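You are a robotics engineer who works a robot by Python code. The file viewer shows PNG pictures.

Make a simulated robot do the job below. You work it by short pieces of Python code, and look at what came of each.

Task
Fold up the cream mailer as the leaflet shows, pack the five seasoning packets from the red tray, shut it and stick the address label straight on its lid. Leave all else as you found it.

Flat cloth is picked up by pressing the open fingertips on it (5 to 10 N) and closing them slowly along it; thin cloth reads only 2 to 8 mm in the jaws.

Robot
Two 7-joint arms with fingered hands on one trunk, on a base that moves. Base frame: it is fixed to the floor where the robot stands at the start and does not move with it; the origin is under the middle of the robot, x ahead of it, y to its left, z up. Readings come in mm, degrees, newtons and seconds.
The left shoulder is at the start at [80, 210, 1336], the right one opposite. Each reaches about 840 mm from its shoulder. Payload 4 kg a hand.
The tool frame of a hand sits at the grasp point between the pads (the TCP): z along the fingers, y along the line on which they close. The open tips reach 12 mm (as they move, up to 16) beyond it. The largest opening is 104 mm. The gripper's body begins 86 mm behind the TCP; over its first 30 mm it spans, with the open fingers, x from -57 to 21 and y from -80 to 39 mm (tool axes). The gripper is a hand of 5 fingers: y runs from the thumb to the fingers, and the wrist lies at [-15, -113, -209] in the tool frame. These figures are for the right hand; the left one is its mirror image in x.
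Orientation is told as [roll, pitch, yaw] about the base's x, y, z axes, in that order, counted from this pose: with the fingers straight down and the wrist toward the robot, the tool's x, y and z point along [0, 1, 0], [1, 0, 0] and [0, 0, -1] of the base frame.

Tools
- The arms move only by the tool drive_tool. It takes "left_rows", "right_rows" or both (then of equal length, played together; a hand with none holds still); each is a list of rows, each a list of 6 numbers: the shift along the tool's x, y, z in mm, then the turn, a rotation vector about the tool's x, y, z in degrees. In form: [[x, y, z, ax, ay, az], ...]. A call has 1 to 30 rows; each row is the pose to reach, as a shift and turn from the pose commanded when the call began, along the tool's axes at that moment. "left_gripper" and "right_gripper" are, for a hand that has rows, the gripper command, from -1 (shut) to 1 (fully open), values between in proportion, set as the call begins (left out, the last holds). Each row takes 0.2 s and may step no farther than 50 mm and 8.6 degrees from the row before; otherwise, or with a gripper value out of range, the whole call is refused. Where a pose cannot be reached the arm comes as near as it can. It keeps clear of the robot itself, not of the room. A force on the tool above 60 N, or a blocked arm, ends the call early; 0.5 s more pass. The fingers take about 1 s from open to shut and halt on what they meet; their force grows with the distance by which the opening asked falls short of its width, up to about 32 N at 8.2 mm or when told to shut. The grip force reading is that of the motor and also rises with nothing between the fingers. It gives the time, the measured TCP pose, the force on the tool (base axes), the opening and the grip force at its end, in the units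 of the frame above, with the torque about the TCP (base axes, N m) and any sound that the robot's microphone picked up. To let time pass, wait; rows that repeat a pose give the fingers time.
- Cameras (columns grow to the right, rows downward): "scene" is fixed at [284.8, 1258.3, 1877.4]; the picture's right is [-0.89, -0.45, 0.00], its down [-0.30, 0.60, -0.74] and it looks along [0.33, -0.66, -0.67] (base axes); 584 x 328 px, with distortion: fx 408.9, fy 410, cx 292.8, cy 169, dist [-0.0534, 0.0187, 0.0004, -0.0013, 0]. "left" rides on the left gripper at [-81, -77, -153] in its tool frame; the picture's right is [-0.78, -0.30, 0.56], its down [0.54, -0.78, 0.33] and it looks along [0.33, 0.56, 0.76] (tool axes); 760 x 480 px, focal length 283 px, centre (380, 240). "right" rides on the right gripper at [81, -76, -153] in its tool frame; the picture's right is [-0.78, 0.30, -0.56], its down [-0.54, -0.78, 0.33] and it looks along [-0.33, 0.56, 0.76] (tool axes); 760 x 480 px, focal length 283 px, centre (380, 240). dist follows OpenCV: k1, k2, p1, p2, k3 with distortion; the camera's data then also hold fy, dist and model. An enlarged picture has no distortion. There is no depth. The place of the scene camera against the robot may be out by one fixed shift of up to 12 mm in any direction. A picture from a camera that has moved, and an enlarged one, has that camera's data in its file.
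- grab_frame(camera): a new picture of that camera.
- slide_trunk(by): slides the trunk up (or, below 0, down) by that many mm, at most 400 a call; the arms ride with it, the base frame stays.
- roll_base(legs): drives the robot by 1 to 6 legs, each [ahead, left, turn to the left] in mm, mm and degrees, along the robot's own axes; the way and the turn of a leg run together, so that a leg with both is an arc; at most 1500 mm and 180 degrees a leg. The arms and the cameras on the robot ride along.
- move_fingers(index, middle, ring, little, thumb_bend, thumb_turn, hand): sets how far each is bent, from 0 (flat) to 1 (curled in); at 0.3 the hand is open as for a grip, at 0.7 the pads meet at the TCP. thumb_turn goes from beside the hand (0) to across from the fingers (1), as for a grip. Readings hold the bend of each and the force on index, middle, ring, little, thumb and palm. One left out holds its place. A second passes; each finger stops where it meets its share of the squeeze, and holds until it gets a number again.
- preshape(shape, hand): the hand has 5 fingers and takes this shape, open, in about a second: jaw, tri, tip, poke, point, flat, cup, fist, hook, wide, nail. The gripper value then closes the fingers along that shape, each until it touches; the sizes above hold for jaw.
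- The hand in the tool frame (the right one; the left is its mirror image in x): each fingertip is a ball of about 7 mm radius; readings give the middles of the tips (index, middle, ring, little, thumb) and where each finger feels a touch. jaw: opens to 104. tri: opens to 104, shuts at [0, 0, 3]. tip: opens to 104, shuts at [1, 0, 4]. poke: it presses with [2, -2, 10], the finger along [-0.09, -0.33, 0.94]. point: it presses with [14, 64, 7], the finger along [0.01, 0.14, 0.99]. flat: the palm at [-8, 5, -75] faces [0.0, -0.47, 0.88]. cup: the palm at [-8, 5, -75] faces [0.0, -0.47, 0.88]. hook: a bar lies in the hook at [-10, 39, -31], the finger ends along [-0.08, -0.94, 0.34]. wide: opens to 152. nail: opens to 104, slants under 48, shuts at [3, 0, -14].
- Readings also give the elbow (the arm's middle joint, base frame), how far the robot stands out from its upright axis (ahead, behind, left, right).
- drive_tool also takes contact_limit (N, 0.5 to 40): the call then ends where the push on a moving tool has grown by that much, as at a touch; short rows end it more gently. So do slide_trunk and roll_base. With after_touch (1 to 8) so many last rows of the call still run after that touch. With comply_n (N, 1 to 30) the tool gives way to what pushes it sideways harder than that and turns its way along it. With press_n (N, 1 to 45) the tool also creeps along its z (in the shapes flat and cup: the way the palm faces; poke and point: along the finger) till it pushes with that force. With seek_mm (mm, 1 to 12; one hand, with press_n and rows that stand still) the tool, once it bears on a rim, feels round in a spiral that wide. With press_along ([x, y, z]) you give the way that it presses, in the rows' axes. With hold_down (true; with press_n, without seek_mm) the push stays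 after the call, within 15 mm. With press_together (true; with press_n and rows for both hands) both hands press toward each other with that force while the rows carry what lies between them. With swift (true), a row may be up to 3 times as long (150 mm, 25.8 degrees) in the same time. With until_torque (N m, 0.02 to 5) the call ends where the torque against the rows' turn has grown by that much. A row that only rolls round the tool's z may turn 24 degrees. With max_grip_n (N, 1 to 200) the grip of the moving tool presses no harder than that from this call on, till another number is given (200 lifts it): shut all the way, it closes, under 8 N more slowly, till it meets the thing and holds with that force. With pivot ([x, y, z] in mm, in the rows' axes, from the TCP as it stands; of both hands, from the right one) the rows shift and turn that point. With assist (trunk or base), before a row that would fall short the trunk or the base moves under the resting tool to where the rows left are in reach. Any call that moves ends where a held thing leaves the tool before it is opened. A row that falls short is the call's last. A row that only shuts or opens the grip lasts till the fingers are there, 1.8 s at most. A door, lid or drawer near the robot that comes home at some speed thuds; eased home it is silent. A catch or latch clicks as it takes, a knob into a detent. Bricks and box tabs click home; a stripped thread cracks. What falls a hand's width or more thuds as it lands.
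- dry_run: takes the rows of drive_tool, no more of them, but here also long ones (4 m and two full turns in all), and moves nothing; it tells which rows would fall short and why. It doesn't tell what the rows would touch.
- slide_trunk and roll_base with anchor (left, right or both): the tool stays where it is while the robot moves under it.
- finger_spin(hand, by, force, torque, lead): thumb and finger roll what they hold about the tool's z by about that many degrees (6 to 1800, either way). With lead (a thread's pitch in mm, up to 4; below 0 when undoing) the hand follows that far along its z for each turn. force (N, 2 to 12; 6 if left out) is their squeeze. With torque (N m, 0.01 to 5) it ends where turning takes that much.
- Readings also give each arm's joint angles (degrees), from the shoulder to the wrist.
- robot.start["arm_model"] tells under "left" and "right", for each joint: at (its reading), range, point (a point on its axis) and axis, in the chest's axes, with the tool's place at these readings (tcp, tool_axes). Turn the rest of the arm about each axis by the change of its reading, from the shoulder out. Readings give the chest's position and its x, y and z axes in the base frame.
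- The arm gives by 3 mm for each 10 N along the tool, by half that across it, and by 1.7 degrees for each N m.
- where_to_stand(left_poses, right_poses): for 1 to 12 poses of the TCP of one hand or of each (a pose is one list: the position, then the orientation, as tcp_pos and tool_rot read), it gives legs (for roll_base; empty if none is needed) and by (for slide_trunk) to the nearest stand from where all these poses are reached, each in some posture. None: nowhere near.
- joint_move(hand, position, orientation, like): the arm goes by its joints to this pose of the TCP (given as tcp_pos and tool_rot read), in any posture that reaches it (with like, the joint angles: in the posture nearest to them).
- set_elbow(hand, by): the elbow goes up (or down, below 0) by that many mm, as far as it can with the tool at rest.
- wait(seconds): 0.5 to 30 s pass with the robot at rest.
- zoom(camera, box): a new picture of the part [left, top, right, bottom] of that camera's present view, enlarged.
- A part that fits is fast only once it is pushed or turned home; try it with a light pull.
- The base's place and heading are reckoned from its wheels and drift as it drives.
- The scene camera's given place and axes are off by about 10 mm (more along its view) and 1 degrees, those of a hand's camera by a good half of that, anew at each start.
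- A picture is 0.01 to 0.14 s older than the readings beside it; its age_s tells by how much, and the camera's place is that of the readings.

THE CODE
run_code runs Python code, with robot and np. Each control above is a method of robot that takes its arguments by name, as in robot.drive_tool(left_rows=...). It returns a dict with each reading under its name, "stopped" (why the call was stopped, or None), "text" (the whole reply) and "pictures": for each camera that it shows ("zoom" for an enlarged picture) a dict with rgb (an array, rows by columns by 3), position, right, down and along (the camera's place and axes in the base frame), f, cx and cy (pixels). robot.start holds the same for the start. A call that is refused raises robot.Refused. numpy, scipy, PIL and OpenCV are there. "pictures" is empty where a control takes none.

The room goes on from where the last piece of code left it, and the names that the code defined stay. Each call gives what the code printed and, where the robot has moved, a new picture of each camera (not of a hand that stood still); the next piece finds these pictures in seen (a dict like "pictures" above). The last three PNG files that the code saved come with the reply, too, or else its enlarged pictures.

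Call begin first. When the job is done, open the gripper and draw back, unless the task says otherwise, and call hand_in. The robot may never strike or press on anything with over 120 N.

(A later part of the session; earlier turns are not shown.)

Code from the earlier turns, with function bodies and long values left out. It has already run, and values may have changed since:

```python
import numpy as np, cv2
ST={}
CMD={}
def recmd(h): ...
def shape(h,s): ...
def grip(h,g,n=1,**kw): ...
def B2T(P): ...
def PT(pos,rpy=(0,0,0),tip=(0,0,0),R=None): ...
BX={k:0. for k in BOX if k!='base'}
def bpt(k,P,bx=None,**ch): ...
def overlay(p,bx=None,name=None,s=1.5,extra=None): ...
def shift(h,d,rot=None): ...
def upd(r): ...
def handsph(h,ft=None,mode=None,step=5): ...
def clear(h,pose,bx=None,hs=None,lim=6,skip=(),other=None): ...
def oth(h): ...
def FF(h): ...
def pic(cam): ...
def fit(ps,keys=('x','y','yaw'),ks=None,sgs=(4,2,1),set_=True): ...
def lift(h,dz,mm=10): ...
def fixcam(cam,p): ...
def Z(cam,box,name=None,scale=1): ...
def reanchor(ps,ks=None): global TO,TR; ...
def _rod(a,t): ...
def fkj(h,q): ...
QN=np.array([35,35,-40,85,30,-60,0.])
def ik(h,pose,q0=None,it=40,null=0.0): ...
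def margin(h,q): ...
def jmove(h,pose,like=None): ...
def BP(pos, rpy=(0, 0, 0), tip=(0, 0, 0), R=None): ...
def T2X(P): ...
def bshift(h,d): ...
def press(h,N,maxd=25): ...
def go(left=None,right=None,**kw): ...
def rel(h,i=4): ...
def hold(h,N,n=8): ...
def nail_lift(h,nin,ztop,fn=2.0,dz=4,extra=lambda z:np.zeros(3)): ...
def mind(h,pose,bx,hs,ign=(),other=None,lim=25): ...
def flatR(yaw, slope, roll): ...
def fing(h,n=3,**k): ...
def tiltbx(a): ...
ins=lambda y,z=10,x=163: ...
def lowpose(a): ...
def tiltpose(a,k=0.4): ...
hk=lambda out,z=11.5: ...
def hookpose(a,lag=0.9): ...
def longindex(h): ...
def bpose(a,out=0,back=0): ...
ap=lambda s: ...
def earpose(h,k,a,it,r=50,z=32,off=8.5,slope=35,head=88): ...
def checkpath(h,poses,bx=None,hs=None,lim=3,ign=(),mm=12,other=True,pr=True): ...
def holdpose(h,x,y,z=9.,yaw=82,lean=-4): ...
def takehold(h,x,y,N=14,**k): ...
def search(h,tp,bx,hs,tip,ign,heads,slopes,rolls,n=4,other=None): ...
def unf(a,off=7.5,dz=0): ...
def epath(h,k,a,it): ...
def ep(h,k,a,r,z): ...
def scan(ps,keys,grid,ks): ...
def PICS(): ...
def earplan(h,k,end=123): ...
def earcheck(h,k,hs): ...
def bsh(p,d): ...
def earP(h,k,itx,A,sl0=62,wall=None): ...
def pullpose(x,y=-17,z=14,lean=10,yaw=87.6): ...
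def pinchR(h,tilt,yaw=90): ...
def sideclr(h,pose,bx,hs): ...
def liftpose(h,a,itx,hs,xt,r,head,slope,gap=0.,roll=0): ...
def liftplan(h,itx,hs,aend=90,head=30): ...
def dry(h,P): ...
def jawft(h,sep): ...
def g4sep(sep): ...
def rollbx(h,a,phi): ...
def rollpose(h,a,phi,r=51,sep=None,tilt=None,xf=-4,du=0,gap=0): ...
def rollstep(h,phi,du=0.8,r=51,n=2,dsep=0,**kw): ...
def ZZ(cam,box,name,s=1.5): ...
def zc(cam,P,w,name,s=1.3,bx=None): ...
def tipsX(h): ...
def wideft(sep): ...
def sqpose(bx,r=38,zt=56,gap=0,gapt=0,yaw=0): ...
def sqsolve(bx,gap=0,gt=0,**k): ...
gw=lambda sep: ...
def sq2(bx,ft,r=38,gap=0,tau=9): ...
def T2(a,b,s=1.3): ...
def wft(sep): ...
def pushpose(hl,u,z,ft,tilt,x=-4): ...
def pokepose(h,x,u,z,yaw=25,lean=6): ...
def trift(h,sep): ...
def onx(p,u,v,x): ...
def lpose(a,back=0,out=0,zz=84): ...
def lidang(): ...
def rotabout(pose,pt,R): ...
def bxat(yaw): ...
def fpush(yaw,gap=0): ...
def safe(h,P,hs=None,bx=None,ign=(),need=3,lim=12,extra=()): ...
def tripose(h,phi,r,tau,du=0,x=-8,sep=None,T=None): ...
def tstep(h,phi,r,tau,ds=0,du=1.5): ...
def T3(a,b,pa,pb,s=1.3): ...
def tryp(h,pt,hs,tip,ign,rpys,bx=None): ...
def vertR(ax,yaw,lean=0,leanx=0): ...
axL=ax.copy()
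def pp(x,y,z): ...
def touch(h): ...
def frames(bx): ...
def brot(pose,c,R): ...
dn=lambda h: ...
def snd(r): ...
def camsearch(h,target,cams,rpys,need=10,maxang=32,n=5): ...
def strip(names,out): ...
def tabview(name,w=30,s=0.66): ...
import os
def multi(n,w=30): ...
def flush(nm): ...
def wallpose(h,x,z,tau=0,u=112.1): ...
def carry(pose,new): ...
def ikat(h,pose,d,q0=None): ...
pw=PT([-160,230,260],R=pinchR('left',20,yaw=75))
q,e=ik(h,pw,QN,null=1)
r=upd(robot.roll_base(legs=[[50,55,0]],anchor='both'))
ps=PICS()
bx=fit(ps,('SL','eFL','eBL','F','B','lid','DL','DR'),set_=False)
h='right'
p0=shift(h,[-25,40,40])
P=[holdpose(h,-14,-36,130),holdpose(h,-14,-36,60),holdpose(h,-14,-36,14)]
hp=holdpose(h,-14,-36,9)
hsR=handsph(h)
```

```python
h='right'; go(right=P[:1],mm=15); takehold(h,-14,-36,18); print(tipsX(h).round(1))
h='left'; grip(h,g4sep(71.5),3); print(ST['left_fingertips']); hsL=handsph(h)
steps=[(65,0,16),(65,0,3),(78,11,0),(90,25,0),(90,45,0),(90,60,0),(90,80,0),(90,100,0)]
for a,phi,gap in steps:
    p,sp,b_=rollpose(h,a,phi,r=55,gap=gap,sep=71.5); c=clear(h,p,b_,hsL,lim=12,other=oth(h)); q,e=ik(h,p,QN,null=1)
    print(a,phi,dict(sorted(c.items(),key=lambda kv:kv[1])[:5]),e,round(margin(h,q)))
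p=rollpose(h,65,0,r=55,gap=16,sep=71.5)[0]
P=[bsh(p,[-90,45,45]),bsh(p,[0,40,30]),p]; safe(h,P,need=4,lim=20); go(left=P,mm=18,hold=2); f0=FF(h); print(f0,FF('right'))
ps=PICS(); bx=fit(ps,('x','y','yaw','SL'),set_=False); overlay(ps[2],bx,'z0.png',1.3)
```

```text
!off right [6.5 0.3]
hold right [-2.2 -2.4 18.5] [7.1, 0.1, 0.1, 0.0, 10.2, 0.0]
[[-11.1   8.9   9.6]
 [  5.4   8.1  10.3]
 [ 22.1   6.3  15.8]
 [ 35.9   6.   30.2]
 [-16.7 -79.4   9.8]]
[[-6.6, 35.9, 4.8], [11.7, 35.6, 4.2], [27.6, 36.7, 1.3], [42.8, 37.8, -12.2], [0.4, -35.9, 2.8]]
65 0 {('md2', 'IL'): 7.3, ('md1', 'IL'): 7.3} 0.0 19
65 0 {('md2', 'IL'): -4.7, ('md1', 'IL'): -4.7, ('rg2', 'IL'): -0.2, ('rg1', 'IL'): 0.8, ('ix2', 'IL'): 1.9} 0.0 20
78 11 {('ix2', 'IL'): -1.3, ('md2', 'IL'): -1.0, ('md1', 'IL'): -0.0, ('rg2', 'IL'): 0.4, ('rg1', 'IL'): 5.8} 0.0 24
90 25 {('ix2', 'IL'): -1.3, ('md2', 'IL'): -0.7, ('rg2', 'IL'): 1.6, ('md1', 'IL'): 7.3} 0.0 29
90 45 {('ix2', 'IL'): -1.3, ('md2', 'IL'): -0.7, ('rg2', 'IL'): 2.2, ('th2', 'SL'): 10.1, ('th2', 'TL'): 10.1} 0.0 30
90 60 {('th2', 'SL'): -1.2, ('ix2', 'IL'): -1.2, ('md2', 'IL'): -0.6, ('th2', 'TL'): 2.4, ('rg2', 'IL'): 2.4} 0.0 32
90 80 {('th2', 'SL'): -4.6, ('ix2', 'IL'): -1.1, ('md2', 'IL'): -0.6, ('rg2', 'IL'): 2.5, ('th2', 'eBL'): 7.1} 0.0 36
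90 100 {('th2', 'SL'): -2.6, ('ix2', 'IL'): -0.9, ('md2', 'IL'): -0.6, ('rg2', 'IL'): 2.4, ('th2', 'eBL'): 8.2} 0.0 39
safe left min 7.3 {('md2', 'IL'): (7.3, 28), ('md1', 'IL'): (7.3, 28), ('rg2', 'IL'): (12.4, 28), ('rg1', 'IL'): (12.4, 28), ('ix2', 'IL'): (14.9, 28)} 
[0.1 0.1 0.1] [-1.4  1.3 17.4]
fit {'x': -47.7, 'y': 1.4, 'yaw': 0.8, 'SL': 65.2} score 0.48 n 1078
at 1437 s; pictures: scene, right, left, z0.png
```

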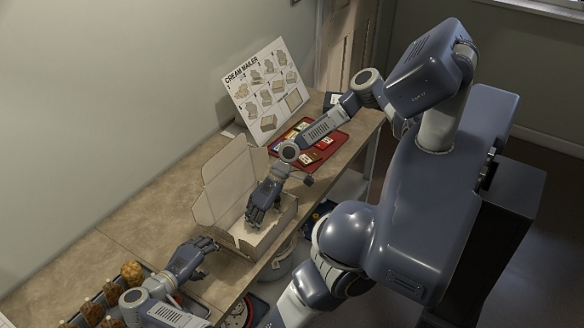

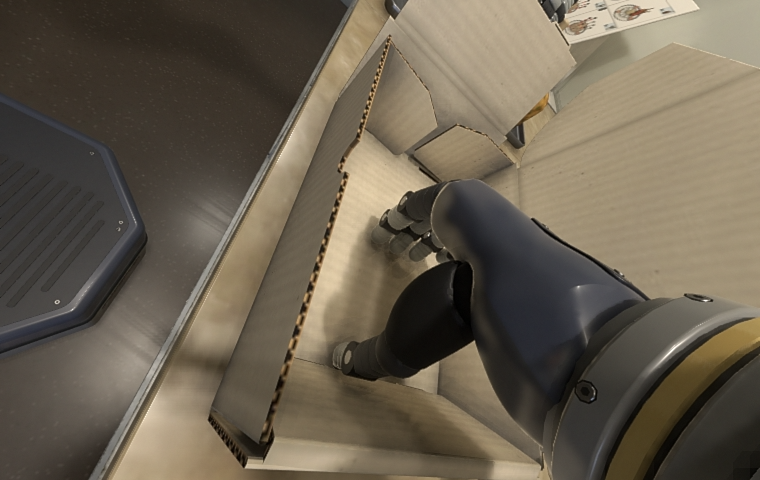

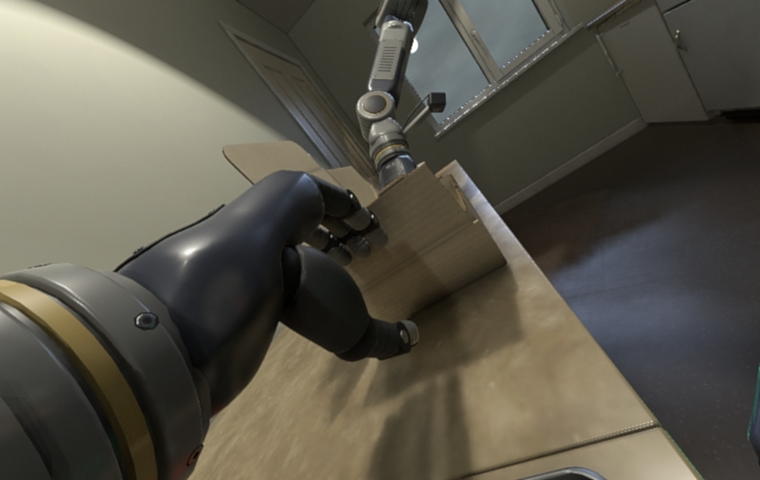

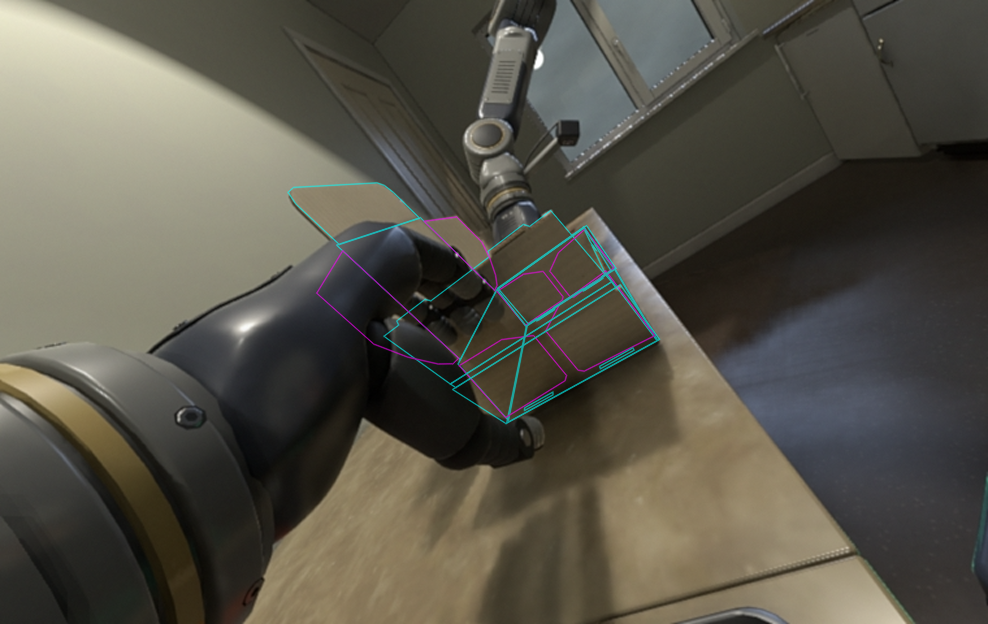

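```python
h='left'; BX.update({k:bx[k] for k in('x','y','yaw')})
zc('right',bpt('base',[-70,-112,68]),40,'z0.png',1.0)
for a,phi,gap in steps[1:6]:
    p,sp,b_=rollpose(h,a,phi,r=55,gap=gap,sep=71.5)
    if phi==60: p=bsh(p,[0,1.5,0])
    r=go(left=p,mm=6,deg=3,hold=1); print(a,phi,r['stopped'],(FF(h)-f0).round(1),ST['left_finger forces'],FF('right'))
    if r['stopped'] or np.linalg.norm(FF(h)-f0)>8: break
ps=PICS(); BX.update(SL=90,TL=30,IL=30); bx=fit(ps,('x','y','yaw','SL','TL','IL'),set_=False)
zc('left',bpt('base',[-70,112,72]),40,'z1.png',1.0); zc('right',bpt('base',[0,105,72]),110,'z2.png',1.2)
```

```text
65 0 None [-0.4  1.2 -0.1] [0.1, 0.0, 0.0, 0.0, 0.1, 0.1] [-0.7  1.9 17.2]
78 11 None [-0.7  0.1  0.2] [0.1, 0.3, 0.1, 0.0, 0.1, 0.1] [-2.1  1.1 17. ]
90 25 None [-1.   1.5  0.8] [1.6, 0.0, 0.0, 0.0, 0.0, 0.0] [-1.4  1.2 17. ]
90 45 None [0.3 1.8 1.3] [0.8, 1.0, 0.0, 0.1, 0.0, 0.0] [-1.2  1.7 17.7]
90 60 None [0.2 0.4 1.6] [0.0, 1.9, 0.0, 0.0, 0.1, 0.1] [-1.9  1.3 16.6]
fit {'x': -47.4, 'y': 1.8, 'yaw': 0.8, 'SL': 88.8, 'TL': 30.9, 'IL': 31.5} score 0.49 n 947
at 1445 s; pictures: scene, left, z0.png, z1.png, z2.png
```

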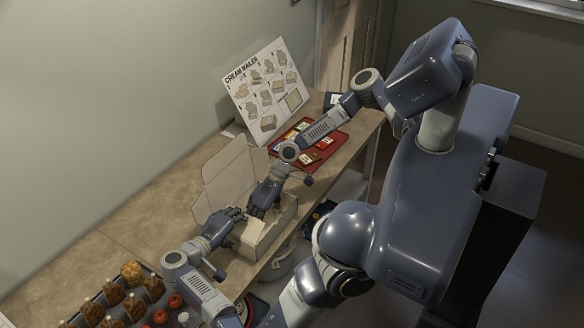

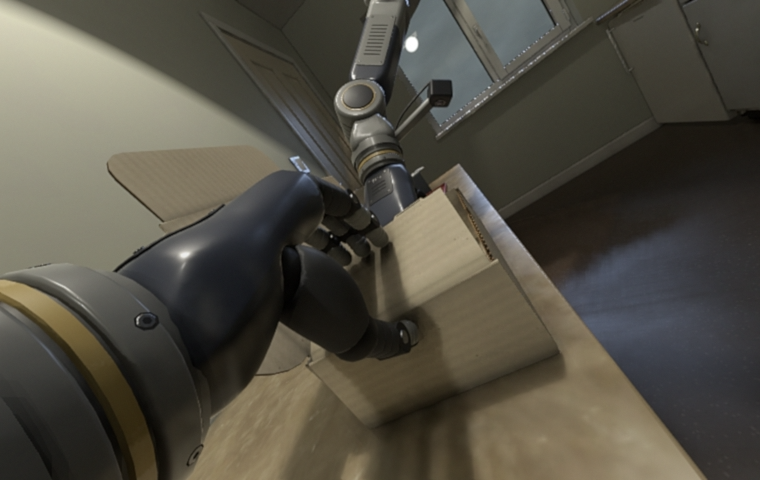

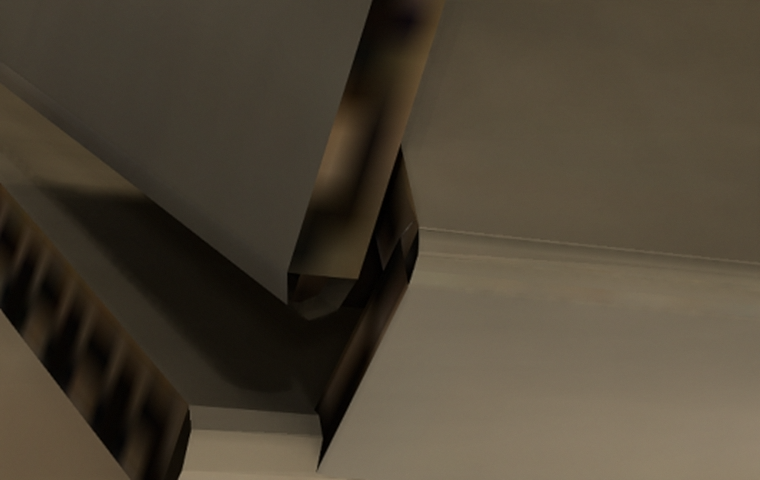

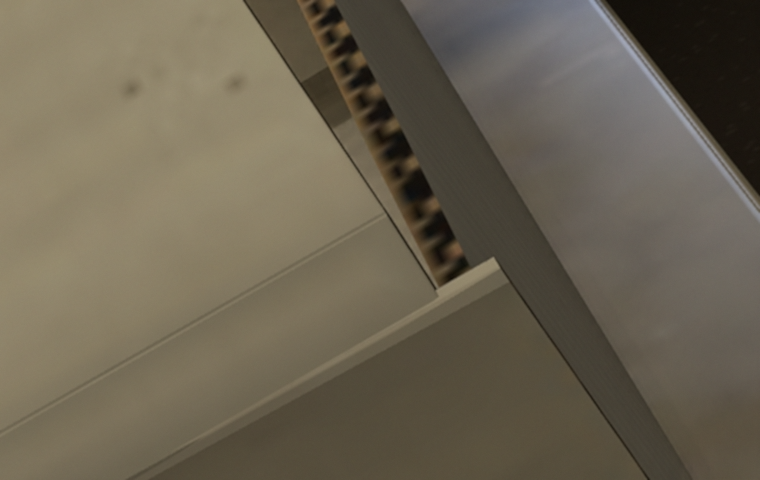

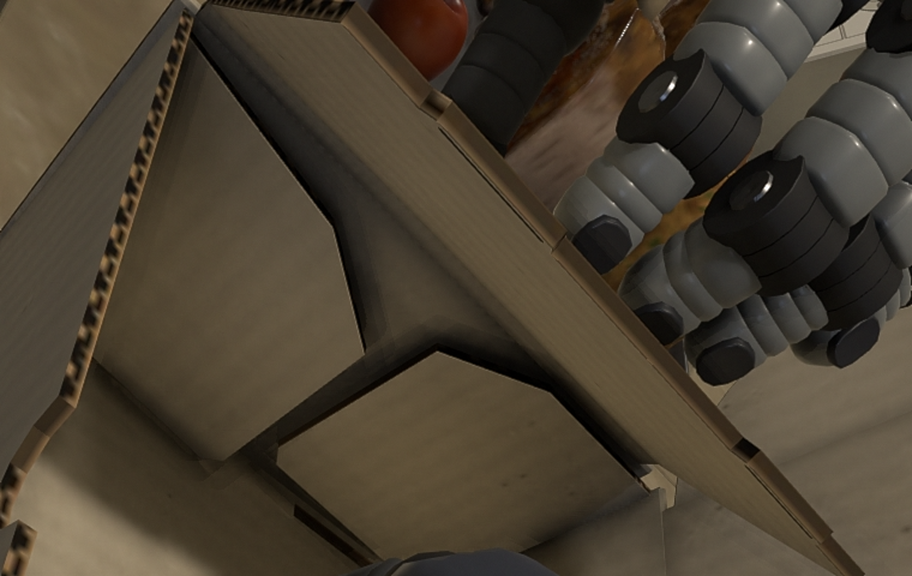

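```python
h='left'
for phi,dy in((72,2.),(85,2.5),(100,1.5)):
    p,sp,b_=rollpose(h,90,phi,r=55,sep=71.5); p=bsh(p,[0,dy,0])
    r=go(left=p,mm=5,deg=3,hold=1); print(phi,r['stopped'],(FF(h)-f0).round(1),ST['left_finger forces'],FF('right'))
    if r['stopped'] or np.linalg.norm(FF(h)-f0)>8: raise RuntimeError
for phi in(114,126,137):
    r=rollstep(h,phi,du=-0.5,r=53)
    if r['stopped'] or np.linalg.norm(FF(h)-f0)>8: break
print(FF('right'),touch('left'))
zc('left',bpt('base',[-70,112,72]),35,'z1.png',1.0); zc('right',bpt('base',[0,95,50]),110,'z2.png',1.2)
```

```text
72 None [-0.5  1.7  2.5] [0.0, 2.1, 0.0, 0.0, 1.6, 0.0] [-0.8  1.8 16.6]
85 None [0.1 0.6 3. ] [0.1, 1.7, 0.0, 0.0, 1.2, 0.0] [-1.2  1.7 17.5]
100 None [-0.4  0.8  0.4] [0.0, 1.7, 0.1, 0.0, 0.6, 0.0] [-1.7  1.3 18. ]
114 67.5 None F [-0.1  1.7  2.9] [0.7, 0.6, 0.2, 0.0, 0.9, 0.0] sep 65.2
126 61.9 None F [0.2 1.6 3.3] [1.1, 0.7, 0.4, 0.0, 2.4, 0.0] sep 57.7
137 55.4 None F [-0.1  1.2  2. ] [1.4, 0.4, 0.2, 0.0, 2.9, 0.0] sep 55.1
[-1.3  1.2 17.4] [[-12.3, 73.8, 34.9], [5.1, 74.8, 34.6], None, None, [-5.7, 117.9, 31.7]]
at 1452 s; pictures: scene, left, z1.png, z2.png
```

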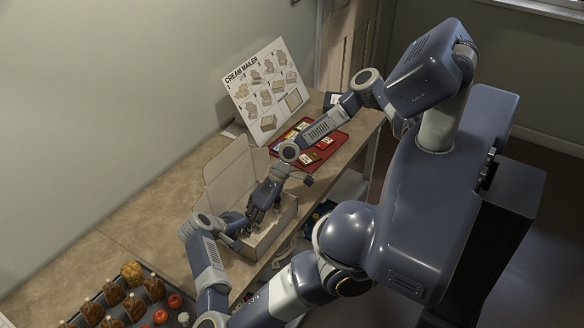

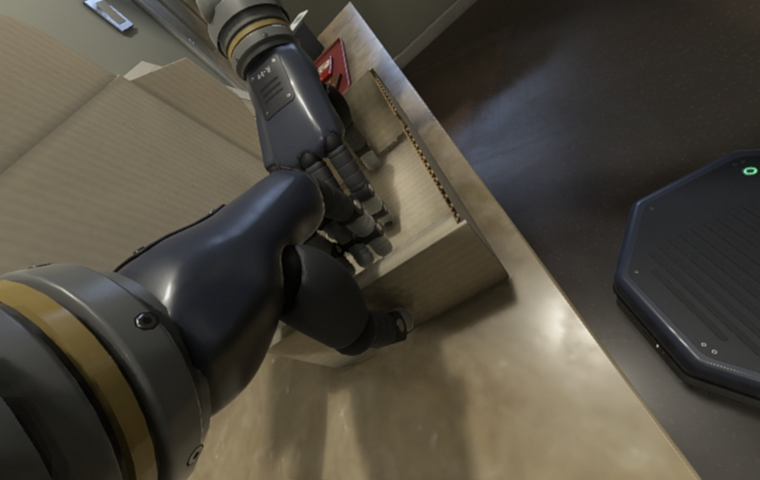

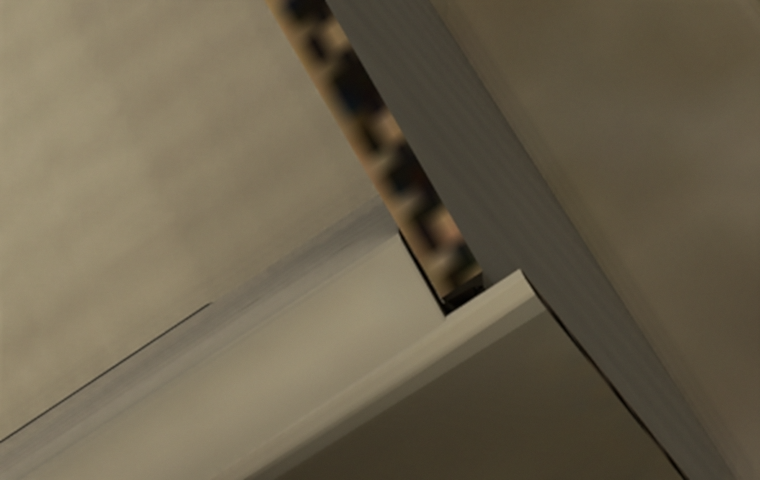

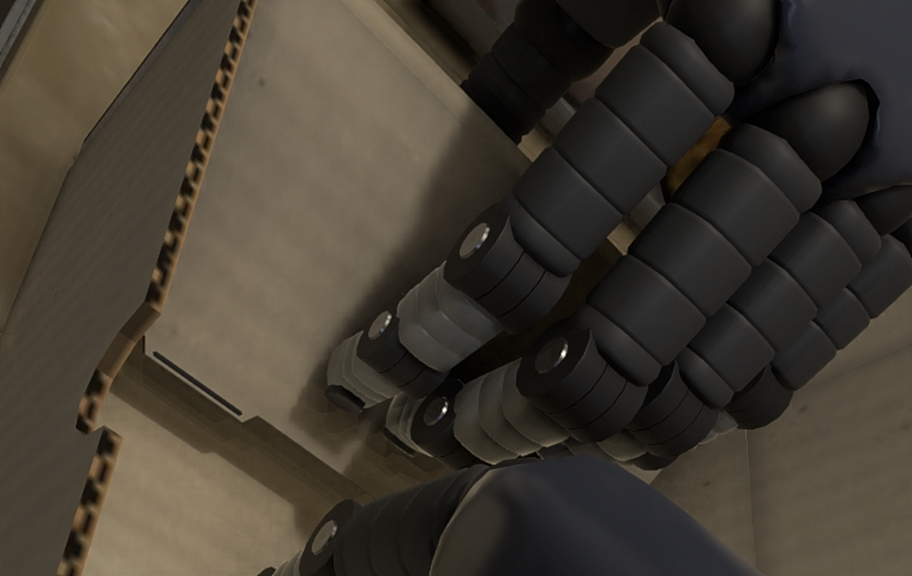

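```python
h='left'; nm=[]
for phi in(147,156,164,170,175):
    p,sp,b_=rollpose(h,90,phi,r=52,du=-0.5); c=clear(h,p,b_,handsph(h,jawft(h,sp)),lim=8,other=oth(h)); c={k:v for k,v in c.items() if k[0][2:]!='2'}
    if c: print(c)
    r=rollstep(h,phi,du=-0.5,r=52); print('   ',snd(r),touch(h))
    if phi>=164: zc('right',bpt('base',[-35,100,5]),40,f'a{phi}.png',0.66); nm.append(f'a{phi}.png')
    if r['stopped'] or np.linalg.norm(FF(h)-f0)>9 or snd(r): break
flush(nm); print(FF('right'))
zc('left',bpt('base',[-70,112,72]),35,'z1.png',1.0)
```

```text
147 48.1 None F [-0.9  4.4  1.9] [1.4, 0.2, 0.1, 0.1, 3.1, 0.1] sep 45.0
    [] [[-12.2, 84.8, 31.0], None, None, None, [-6.2, 117.2, 31.1]]
156 41.5 None F [-0.6  2.5  3.1] [1.3, 0.5, 0.0, 0.0, 2.0, 0.1] sep 39.6
    [] [[-10.3, 89.1, 27.1], [6.9, 90.5, 28.8], None, None, [-4.6, 115.7, 29.9]]
164 35.0 None F [0.5 0.7 6.2] [7.4, 2.5, 1.1, 0.0, 10.0, 0.0] sep 34.4
    [] [[-11.8, 92.0, 26.1], [4.4, 92.4, 26.0], [20.6, 93.2, 29.1], None, [-7.0, 116.4, 28.5]]
{('lt1', 'IL'): 7.3}
  !off left [5.1 0.5]
170 29.9 None F [ 0.6 -2.7  8.8] [13.2, 6.2, 3.3, 0.1, 18.6, 0.1] sep 32.4
    [] [[-9.9, 93.9, 26.2], [6.4, 93.8, 25.7], [23.1, 94.5, 29.9], None, [-2.9, 115.9, 28.9]]
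[-0.   0.8 16.4]
at 1457 s; pictures: scene, left, z0.png, z1.png
```

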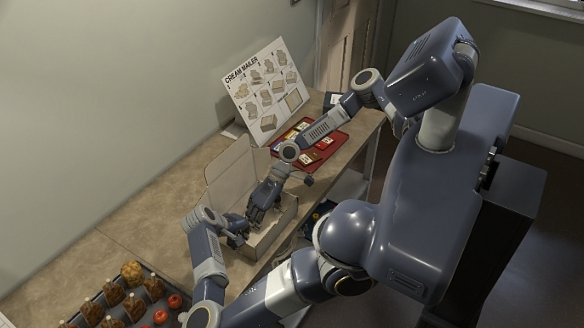

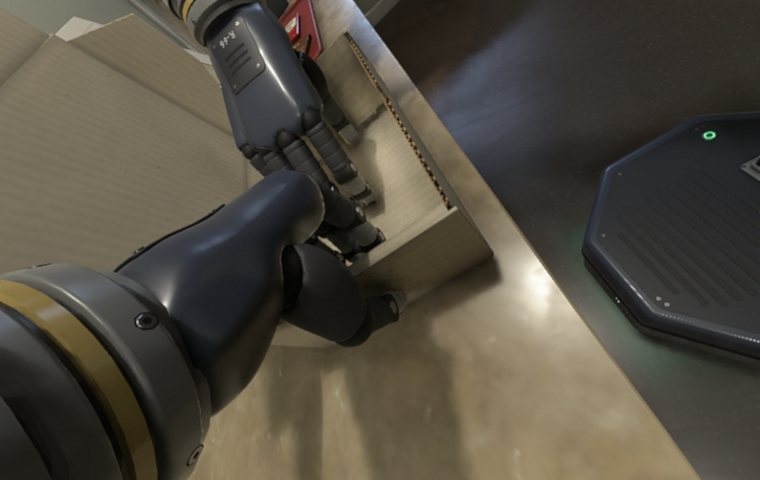

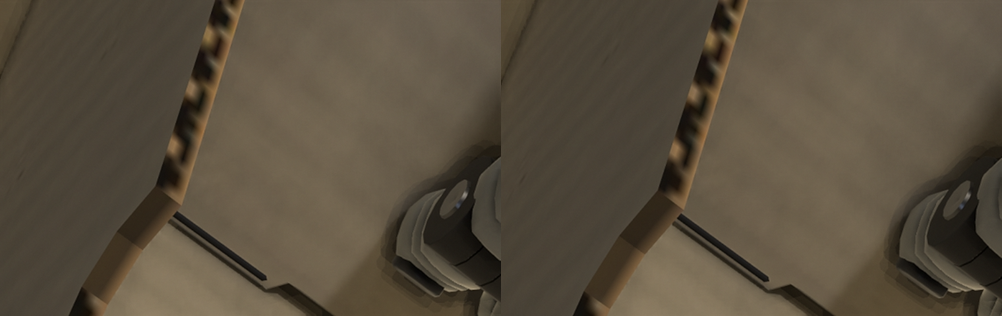

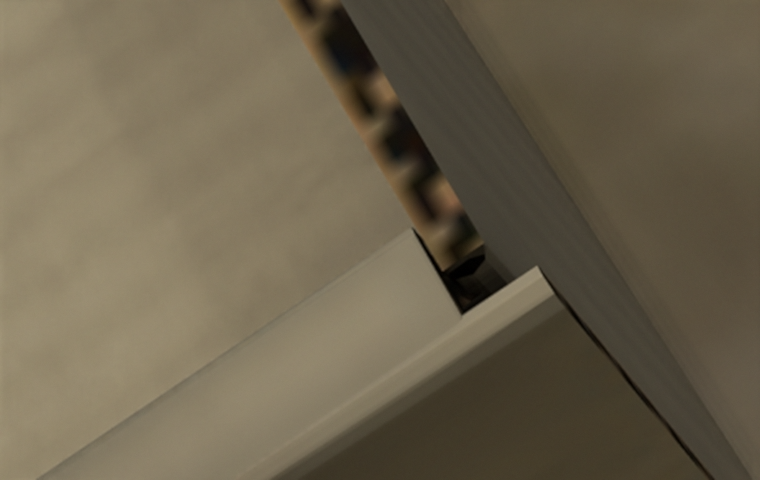

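```python
h='left'; nm=[]
zc('right',bpt('base',[-28,88,3]),18,'z2.png',1.0)
for dz in(2,2,2):
    r=go(left=shift(h,[0,0,dz]),mm=0.7,hold=2); ft=np.array(ST['left_fingertips'])
    print(r['stopped'],(FF(h)-f0).round(1),ST['left_finger forces'],'sep',round(ft[1,1]-ft[4,1],1),touch(h),snd(r),FF('right'))
    zc('right',bpt('base',[-35,100,5]),40,f'a{len(nm)}.png',0.66); nm.append(f'a{len(nm)}.png')
    if r['stopped'] or snd(r) or FF(h)[2]<-4: break
flush(nm)
```

```text
None [ 1.2 -3.8  5.1] [10.9, 5.1, 2.8, 0.0, 14.5, 0.1] sep 32.4 [[-10.4, 93.9, 26.7], [5.3, 94.4, 26.1], [23.1, 95.7, 28.9], None, [-3.4, 117.0, 29.0]] [] [-0.4  1.1 16.7]
None [ 1.6 -4.3  2.7] [10.0, 4.5, 2.7, 0.1, 12.8, 0.1] sep 32.4 [[-11.6, 93.1, 24.4], [5.8, 92.8, 25.3], [21.3, 94.1, 27.2], None, [-3.6, 116.3, 27.4]] [] [-0.7  1.4 16.5]
None [ 1.3 -4.3 -0.2] [9.3, 4.0, 2.4, 0.1, 11.7, 0.0] sep 32.3 [[-11.0, 93.2, 23.9], [4.9, 93.6, 25.4], [21.9, 93.5, 27.5], None, [-4.2, 116.0, 26.9]] [] [-1.   1.3 17. ]
at 1461 s; pictures: scene, z2.png, z0.png
```

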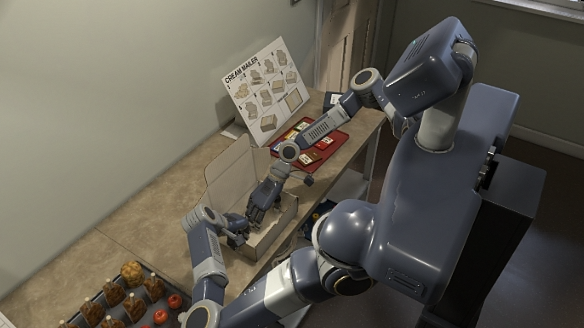

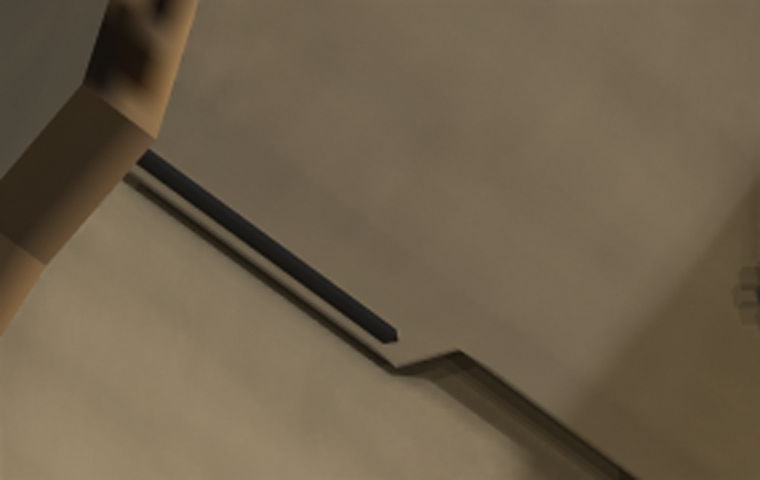

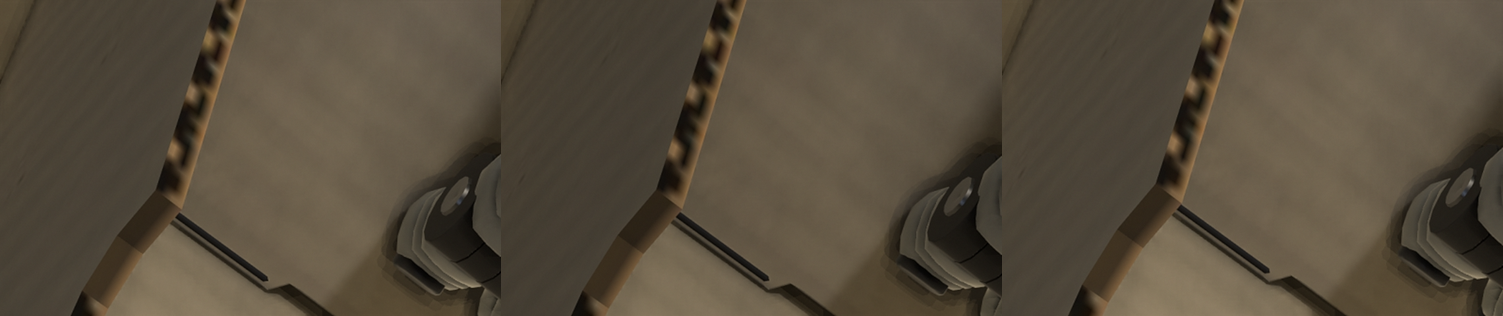

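```python
h='left'; nm=[]
for sp,dz in((26,1.0),(22,1.0),(19,0.)):
    p=bsh(CMD[h],[0,0.5,dz])
    r=go(left=p,left_gripper=g4sep(sp),mm=0.7,hold=4); ft=np.array(ST['left_fingertips'])
    print(sp,r['stopped'],(FF(h)-f0).round(1),ST['left_finger forces'],'sep',round(ft[1,1]-ft[4,1],1),touch(h),snd(r),FF('right'))
    zc('right',bpt('base',[-35,100,5]),40,f'a{len(nm)}.png',0.66); nm.append(f'a{len(nm)}.png')
    if r['stopped'] or snd(r) or FF(h)[2]<-6 or abs(FF(h)[1])>9: break
flush(nm); zc('left',bpt('base',[-70,112,72]),35,'z1.png',1.0)
```

```text
>> heard: click, click, click, click
26 None [-0.1  2.4 -0.3] [0.6, 0.1, 0.1, 0.2, 2.2, 0.0] sep 24.4 [[-11.1, 104.8, 30.0], None, None, None, [-5.2, 115.1, 29.7]] ['heard: click, click, click, click'] [-0.8 -0.9 16.6]
at 1462 s; pictures: scene, left, z0.png, z1.png
```

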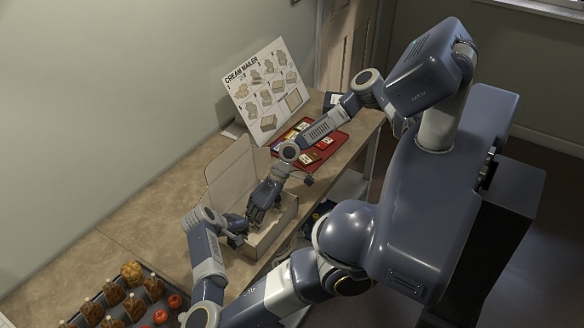

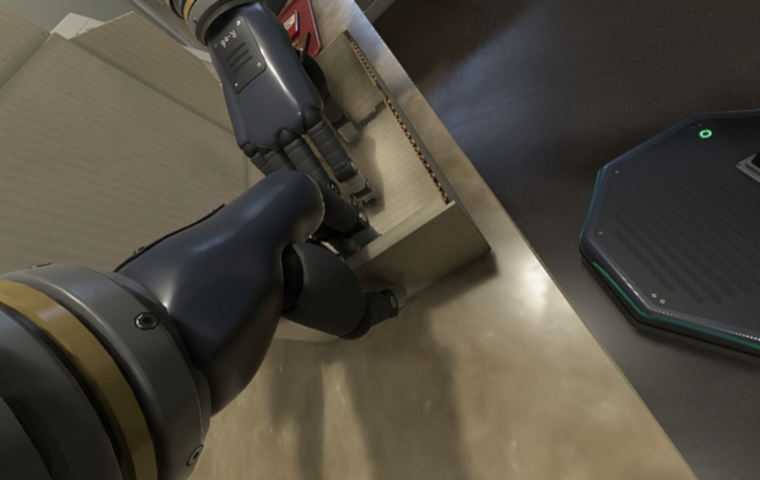

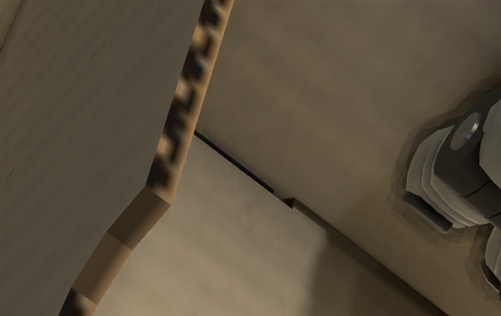

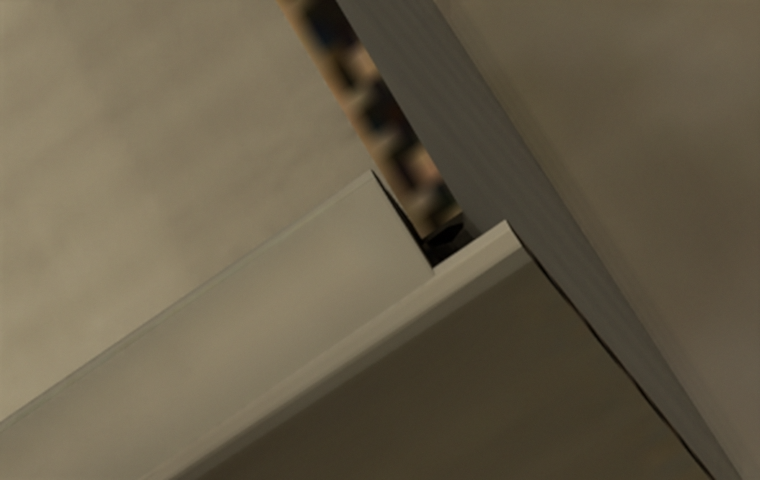

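```python
h='left'; nm=[]
def tv(): zc('right',bpt('base',[-32,107,2]),16,f'a{len(nm)}.png',0.66); nm.append(f'a{len(nm)}.png')
tv()
r=go(left=bsh(CMD[h],[0,2,0]),left_gripper=g4sep(20),mm=1,hold=4); print((FF(h)-f0).round(1),ST['left_finger forces'],touch(h),snd(r)); tv()
r=grip(h,g4sep(32),4); r=grip(h,g4sep(50),3); print((FF(h)-f0).round(1),ST['left_finger forces'],snd(r)); tv()
flush(nm)
P=[shift(h,[0,0,75]),shift(h,[-30,30,120])]; safe(h,P,bx=dict(BX,SL=90,TL=80,IL=100),need=4); go(left=P,mm=12,hold=1)
BX.update(SL=90,TL=80,IL=100)
zc('right',bpt('base',[0,108,30]),90,'z1.png',1.2)
```

```text
[ 1.8 -0.1  0.1] [6.3, 2.2, 0.7, 1.6, 10.4, 0.0] [[-11.6, 106.2, 29.1], [5.6, 106.4, 28.8], [22.2, 106.7, 31.4], [36.0, 105.9, 43.8], [-5.7, 115.1, 30.1]] []
[-0.2  0.1 -0.2] [0.0, 0.1, 0.0, 0.0, 0.0, 0.0] []
safe left min 10.0 {('ix2', 'eFL'): (10.0, 0), ('md2', 'eFL'): (10.9, 1)}
at 1471 s; pictures: scene, left, z0.png, z1.png
```

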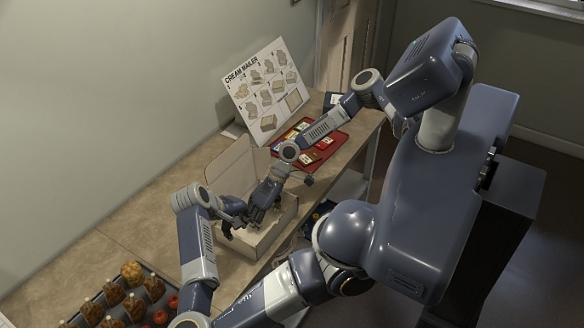

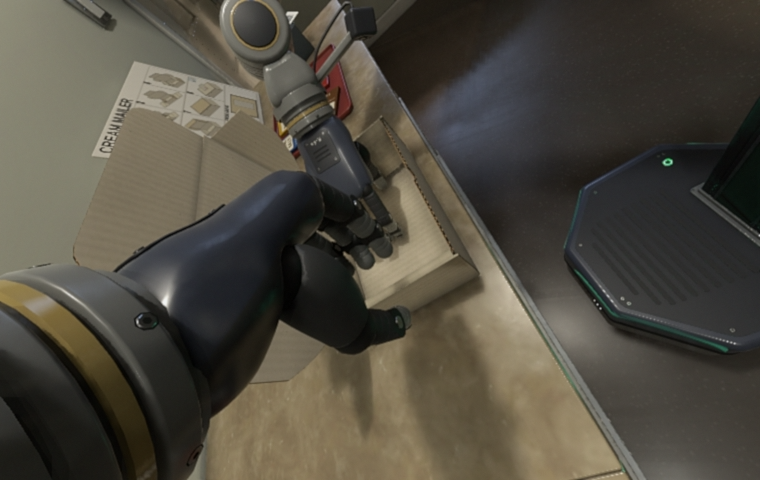

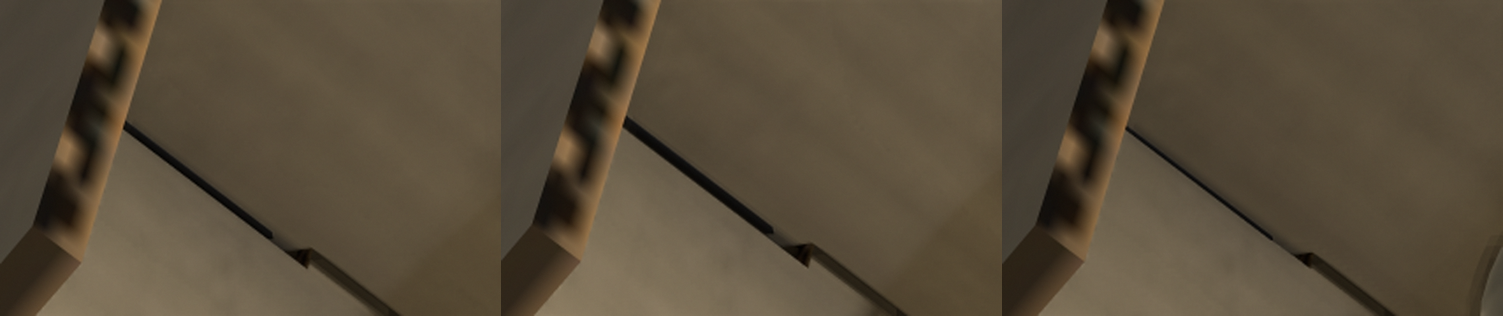

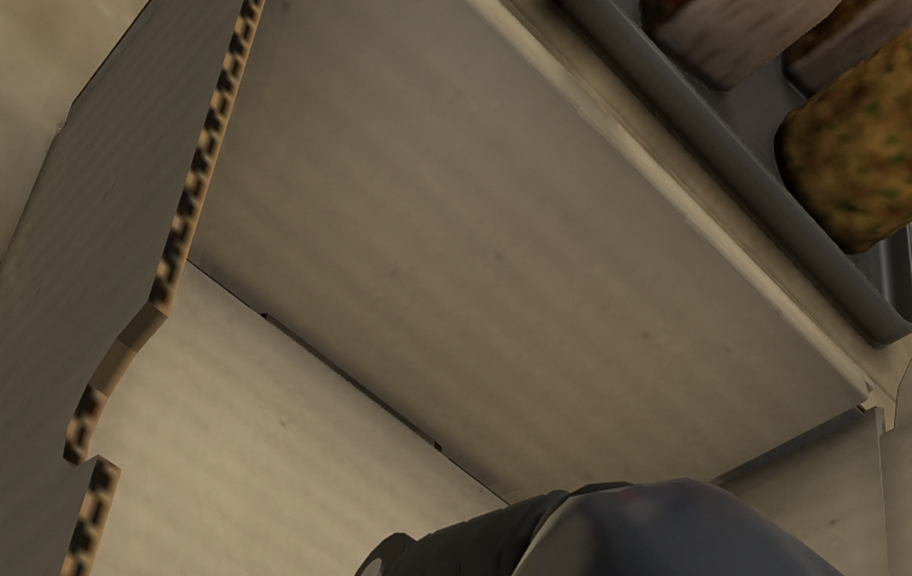

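```python
h='right'; recmd(h); lift(h,12,mm=3); BX.update(eFL=91,eBL=91,eFR=91,eBR=91)
P=[holdpose(h,-14,-36,110),holdpose(h,-30,-90,170)]; safe(h,P,need=4,ign=[('*','table'),('*','base')]); go(right=P,mm=15,hold=1)
ps=PICS(); bx=fit(ps,('x','y','yaw','F','B','lid','SL','SR'),set_=False); BX.update({k:bx[k] for k in('x','y','yaw','F','B','lid')})
for c in('left','right'): print(c,T2X(B2T(pic(c)['position'])).round())
zc('left',bpt('base',[-39,-107,2]),18,'a0.png',0.9); zc('right',bpt('base',[-39,107,2]),18,'a1.png',0.9); flush(['a0.png','a1.png'])
```

```text
>> stopped in row 4 (right hand): the held thing left the tool; the commanded pose is now the measured one
safe right min 12 {} 
fit {'x': -47.0, 'y': -0.4, 'yaw': 1.2, 'F': 90.6, 'B': 88.8, 'lid': -2.7, 'SL': 88.7, 'SR': 91.6} score 0.31 n 1080
left [-109.  229.  307.]
right [-127. -153.  324.]
at 1477 s; pictures: scene, right, z0.png
```

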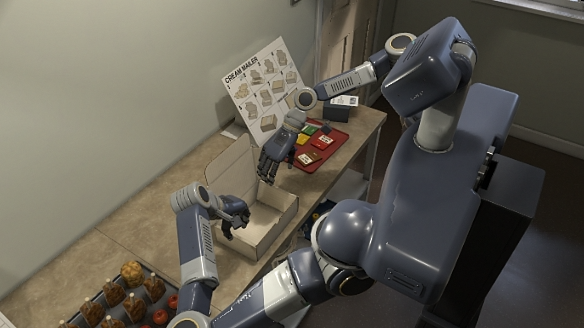

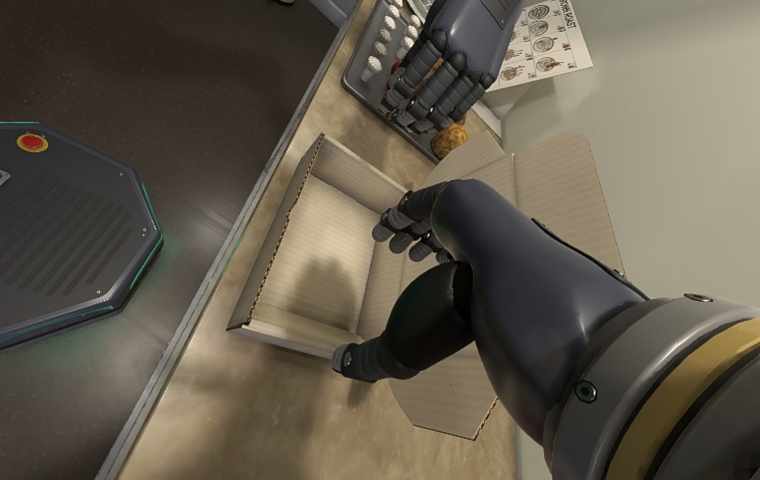

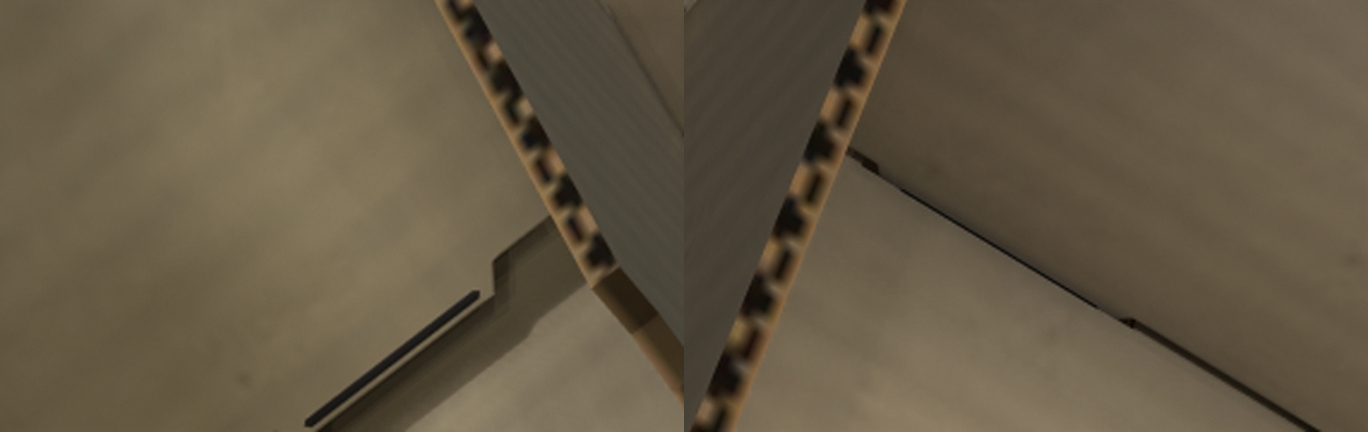

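```python
BX.update(TR=68,IR=92); ps=PICS(); ps2=[zc('left',bpt('base',[0,-95,35]),110,'z0.png',1.2),zc('right',bpt('base',[-20,-95,35]),130,'z1.png',1.2)]
for p in ps2: p['sph']=ps[0]['sph']
bx=fit(ps2+ps,('x','y','yaw','SR','TR','IR'),set_=False); overlay(ps2[0],bx,'z0.png',1.2); overlay(ps2[1],bx,'z1.png',1.2)
zc('right',bpt('base',[-70,-112,70]),16,'a0.png',0.9); zc('left',bpt('base',[-70,112,70]),16,'a1.png',0.9); strip(['a0.png','a1.png'],'z2.png'); os.remove('a0.png'); os.remove('a1.png')
```

```text
fit {'x': -46.6, 'y': -0.2, 'yaw': 1.1, 'SR': 91.1, 'TR': 70.3, 'IR': 89.3} score 0.43 n 1102
at 1477 s; pictures: z0.png, z1.png, z2.png
```

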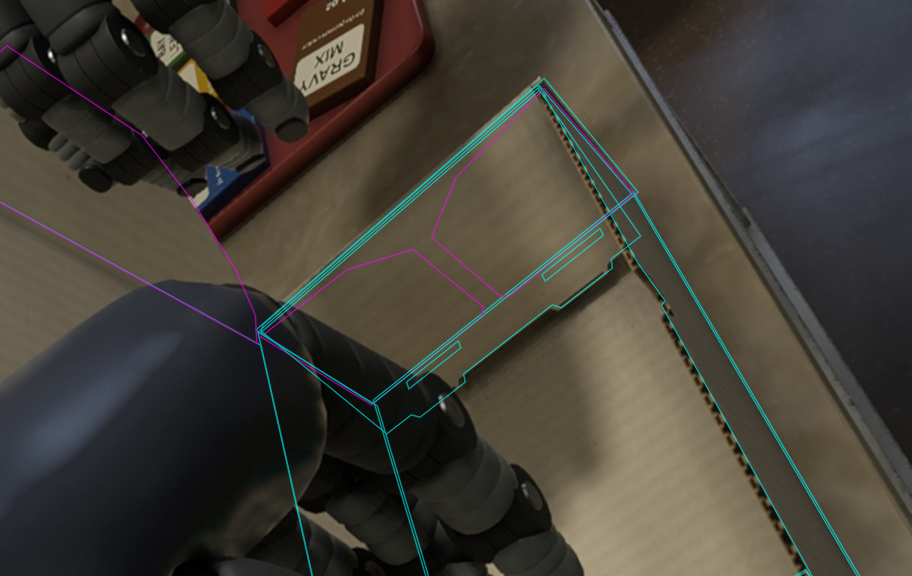

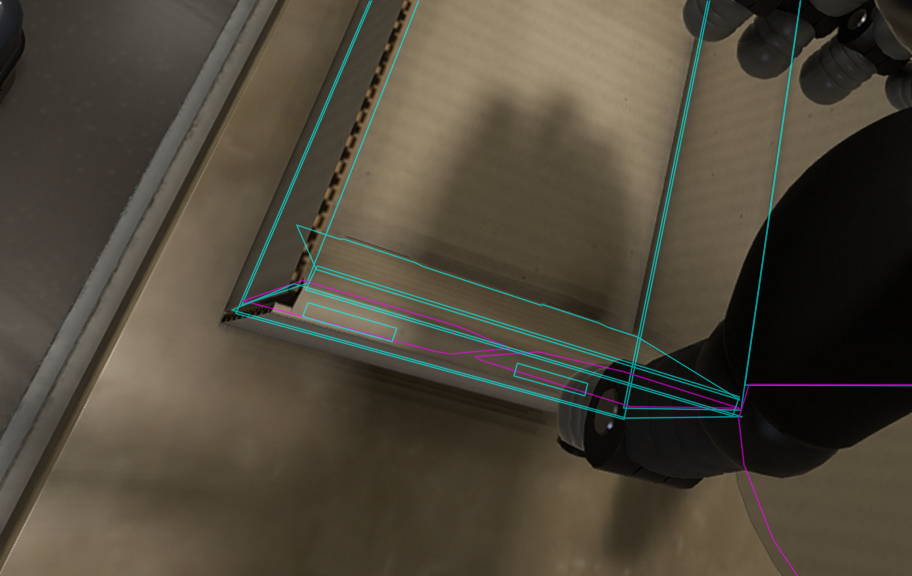

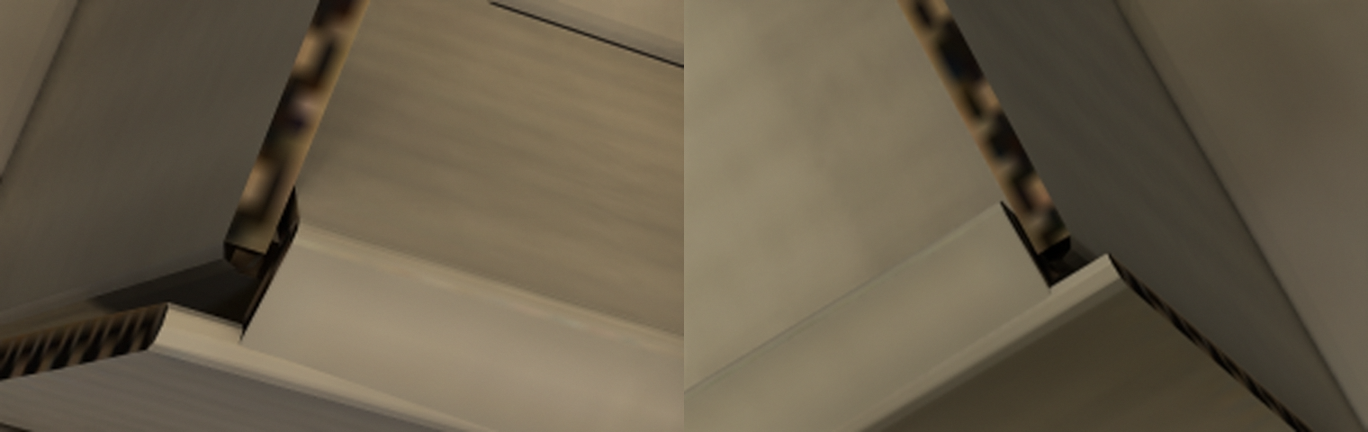

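```python
BX.update(x=-46.8,y=0.6,yaw=1.0,SR=88.5,TR=70,IR=89)
h='right'; shape(h,'jaw'); grip(h,g4sep(58),3); print(ST['right_fingertips'])
def jpose(h,x,uc,z,sep,tau=0):
    s=1 if h=='left' else -1; ft=jawft(h,sep); tip=((ft[0]+ft[1])/2+ft[4])/2
    return BP([x,s*uc,z],R=pinchR(h,tau),tip=tip)
P=[jpose(h,-5,103,130,58),jpose(h,-5,103,28,58)]; safe(h,P,need=4); go(right=P,mm=12,hold=2)
r=go(right=jpose(h,-5,104.5,28,40),right_gripper=g4sep(40),mm=2,hold=4); print(FF(h),ST['right_finger forces'],touch(h))
h='left'
p1=PT([-150,120,240],(0,-15,-20)); safe(h,[p1],need=10); go(left=p1,mm=25)
grip(h,1,3); shape(h,'poke'); upd(robot.wait(seconds=1)); pkL=np.array(ST['left_fingertips'][0]); hsP=handsph(h); print(pkL)
ot=oth(h)
for yaw in(0,8,14):
    p=BP([-63,-110,83],R=vertR(axL,yaw,leanx=-4),tip=pkL); c=clear(h,p,BX,hsP,lim=25,other=ot); c={k:v for k,v in c.items() if k[0]!='ix2'}
    q,e=ik(h,p,it=40); print(yaw,dict(sorted(c.items(),key=lambda kv:kv[1])[:3]),round(e,1),round(margin(h,q)),q.round())
```

```text
[[6.2, 28.9, 3.4], [-10.3, 29.1, 3.4], [-28.4, 30.9, 1.0], [-43.3, 32.1, -12.6], [-0.3, -29.8, 3.1]]
safe right min 7.7 {('th2', 'SR'): (7.7, 11), ('th2', 'TR'): (7.9, 10), ('flange', 'DR'): (8.2, 15), ('ix2', 'IR'): (9.2, 15), ('md2', 'IR'): (9.4, 15)} 
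[-0.2 -0.4  0.1] [0.9, 0.3, 0.0, 0.0, 1.1, 0.0] [[-11.7, -95.1, 28.3], None, None, None, [-8.4, -105.1, 31.0]]
safe left min 12 {} 
  >> stopped in row 2 (right hand): the held thing left the tool; the commanded pose is now the measured one
[-2.  -0.5  3.2]
0 {('md1', 'other'): 2.0, ('md0', 'other'): 2.0, ('rg0', 'other'): 9.2} 0.2 30 [-30.  25. -48.  85. -40. -85.  79.]
8 {('md1', 'other'): 4.0, ('md0', 'other'): 4.0, ('rg0', 'other'): 13.6} 0.0 22 [-35.  29. -48.  80. -39. -93.  87.]
14 {('md1', 'other'): 5.9, ('md0', 'other'): 5.9, ('rg0', 'other'): 17.0} 0.0 17 [-38.  33. -47.  75. -37. -98.  92.]
at 1494 s; pictures: scene, right, left
```

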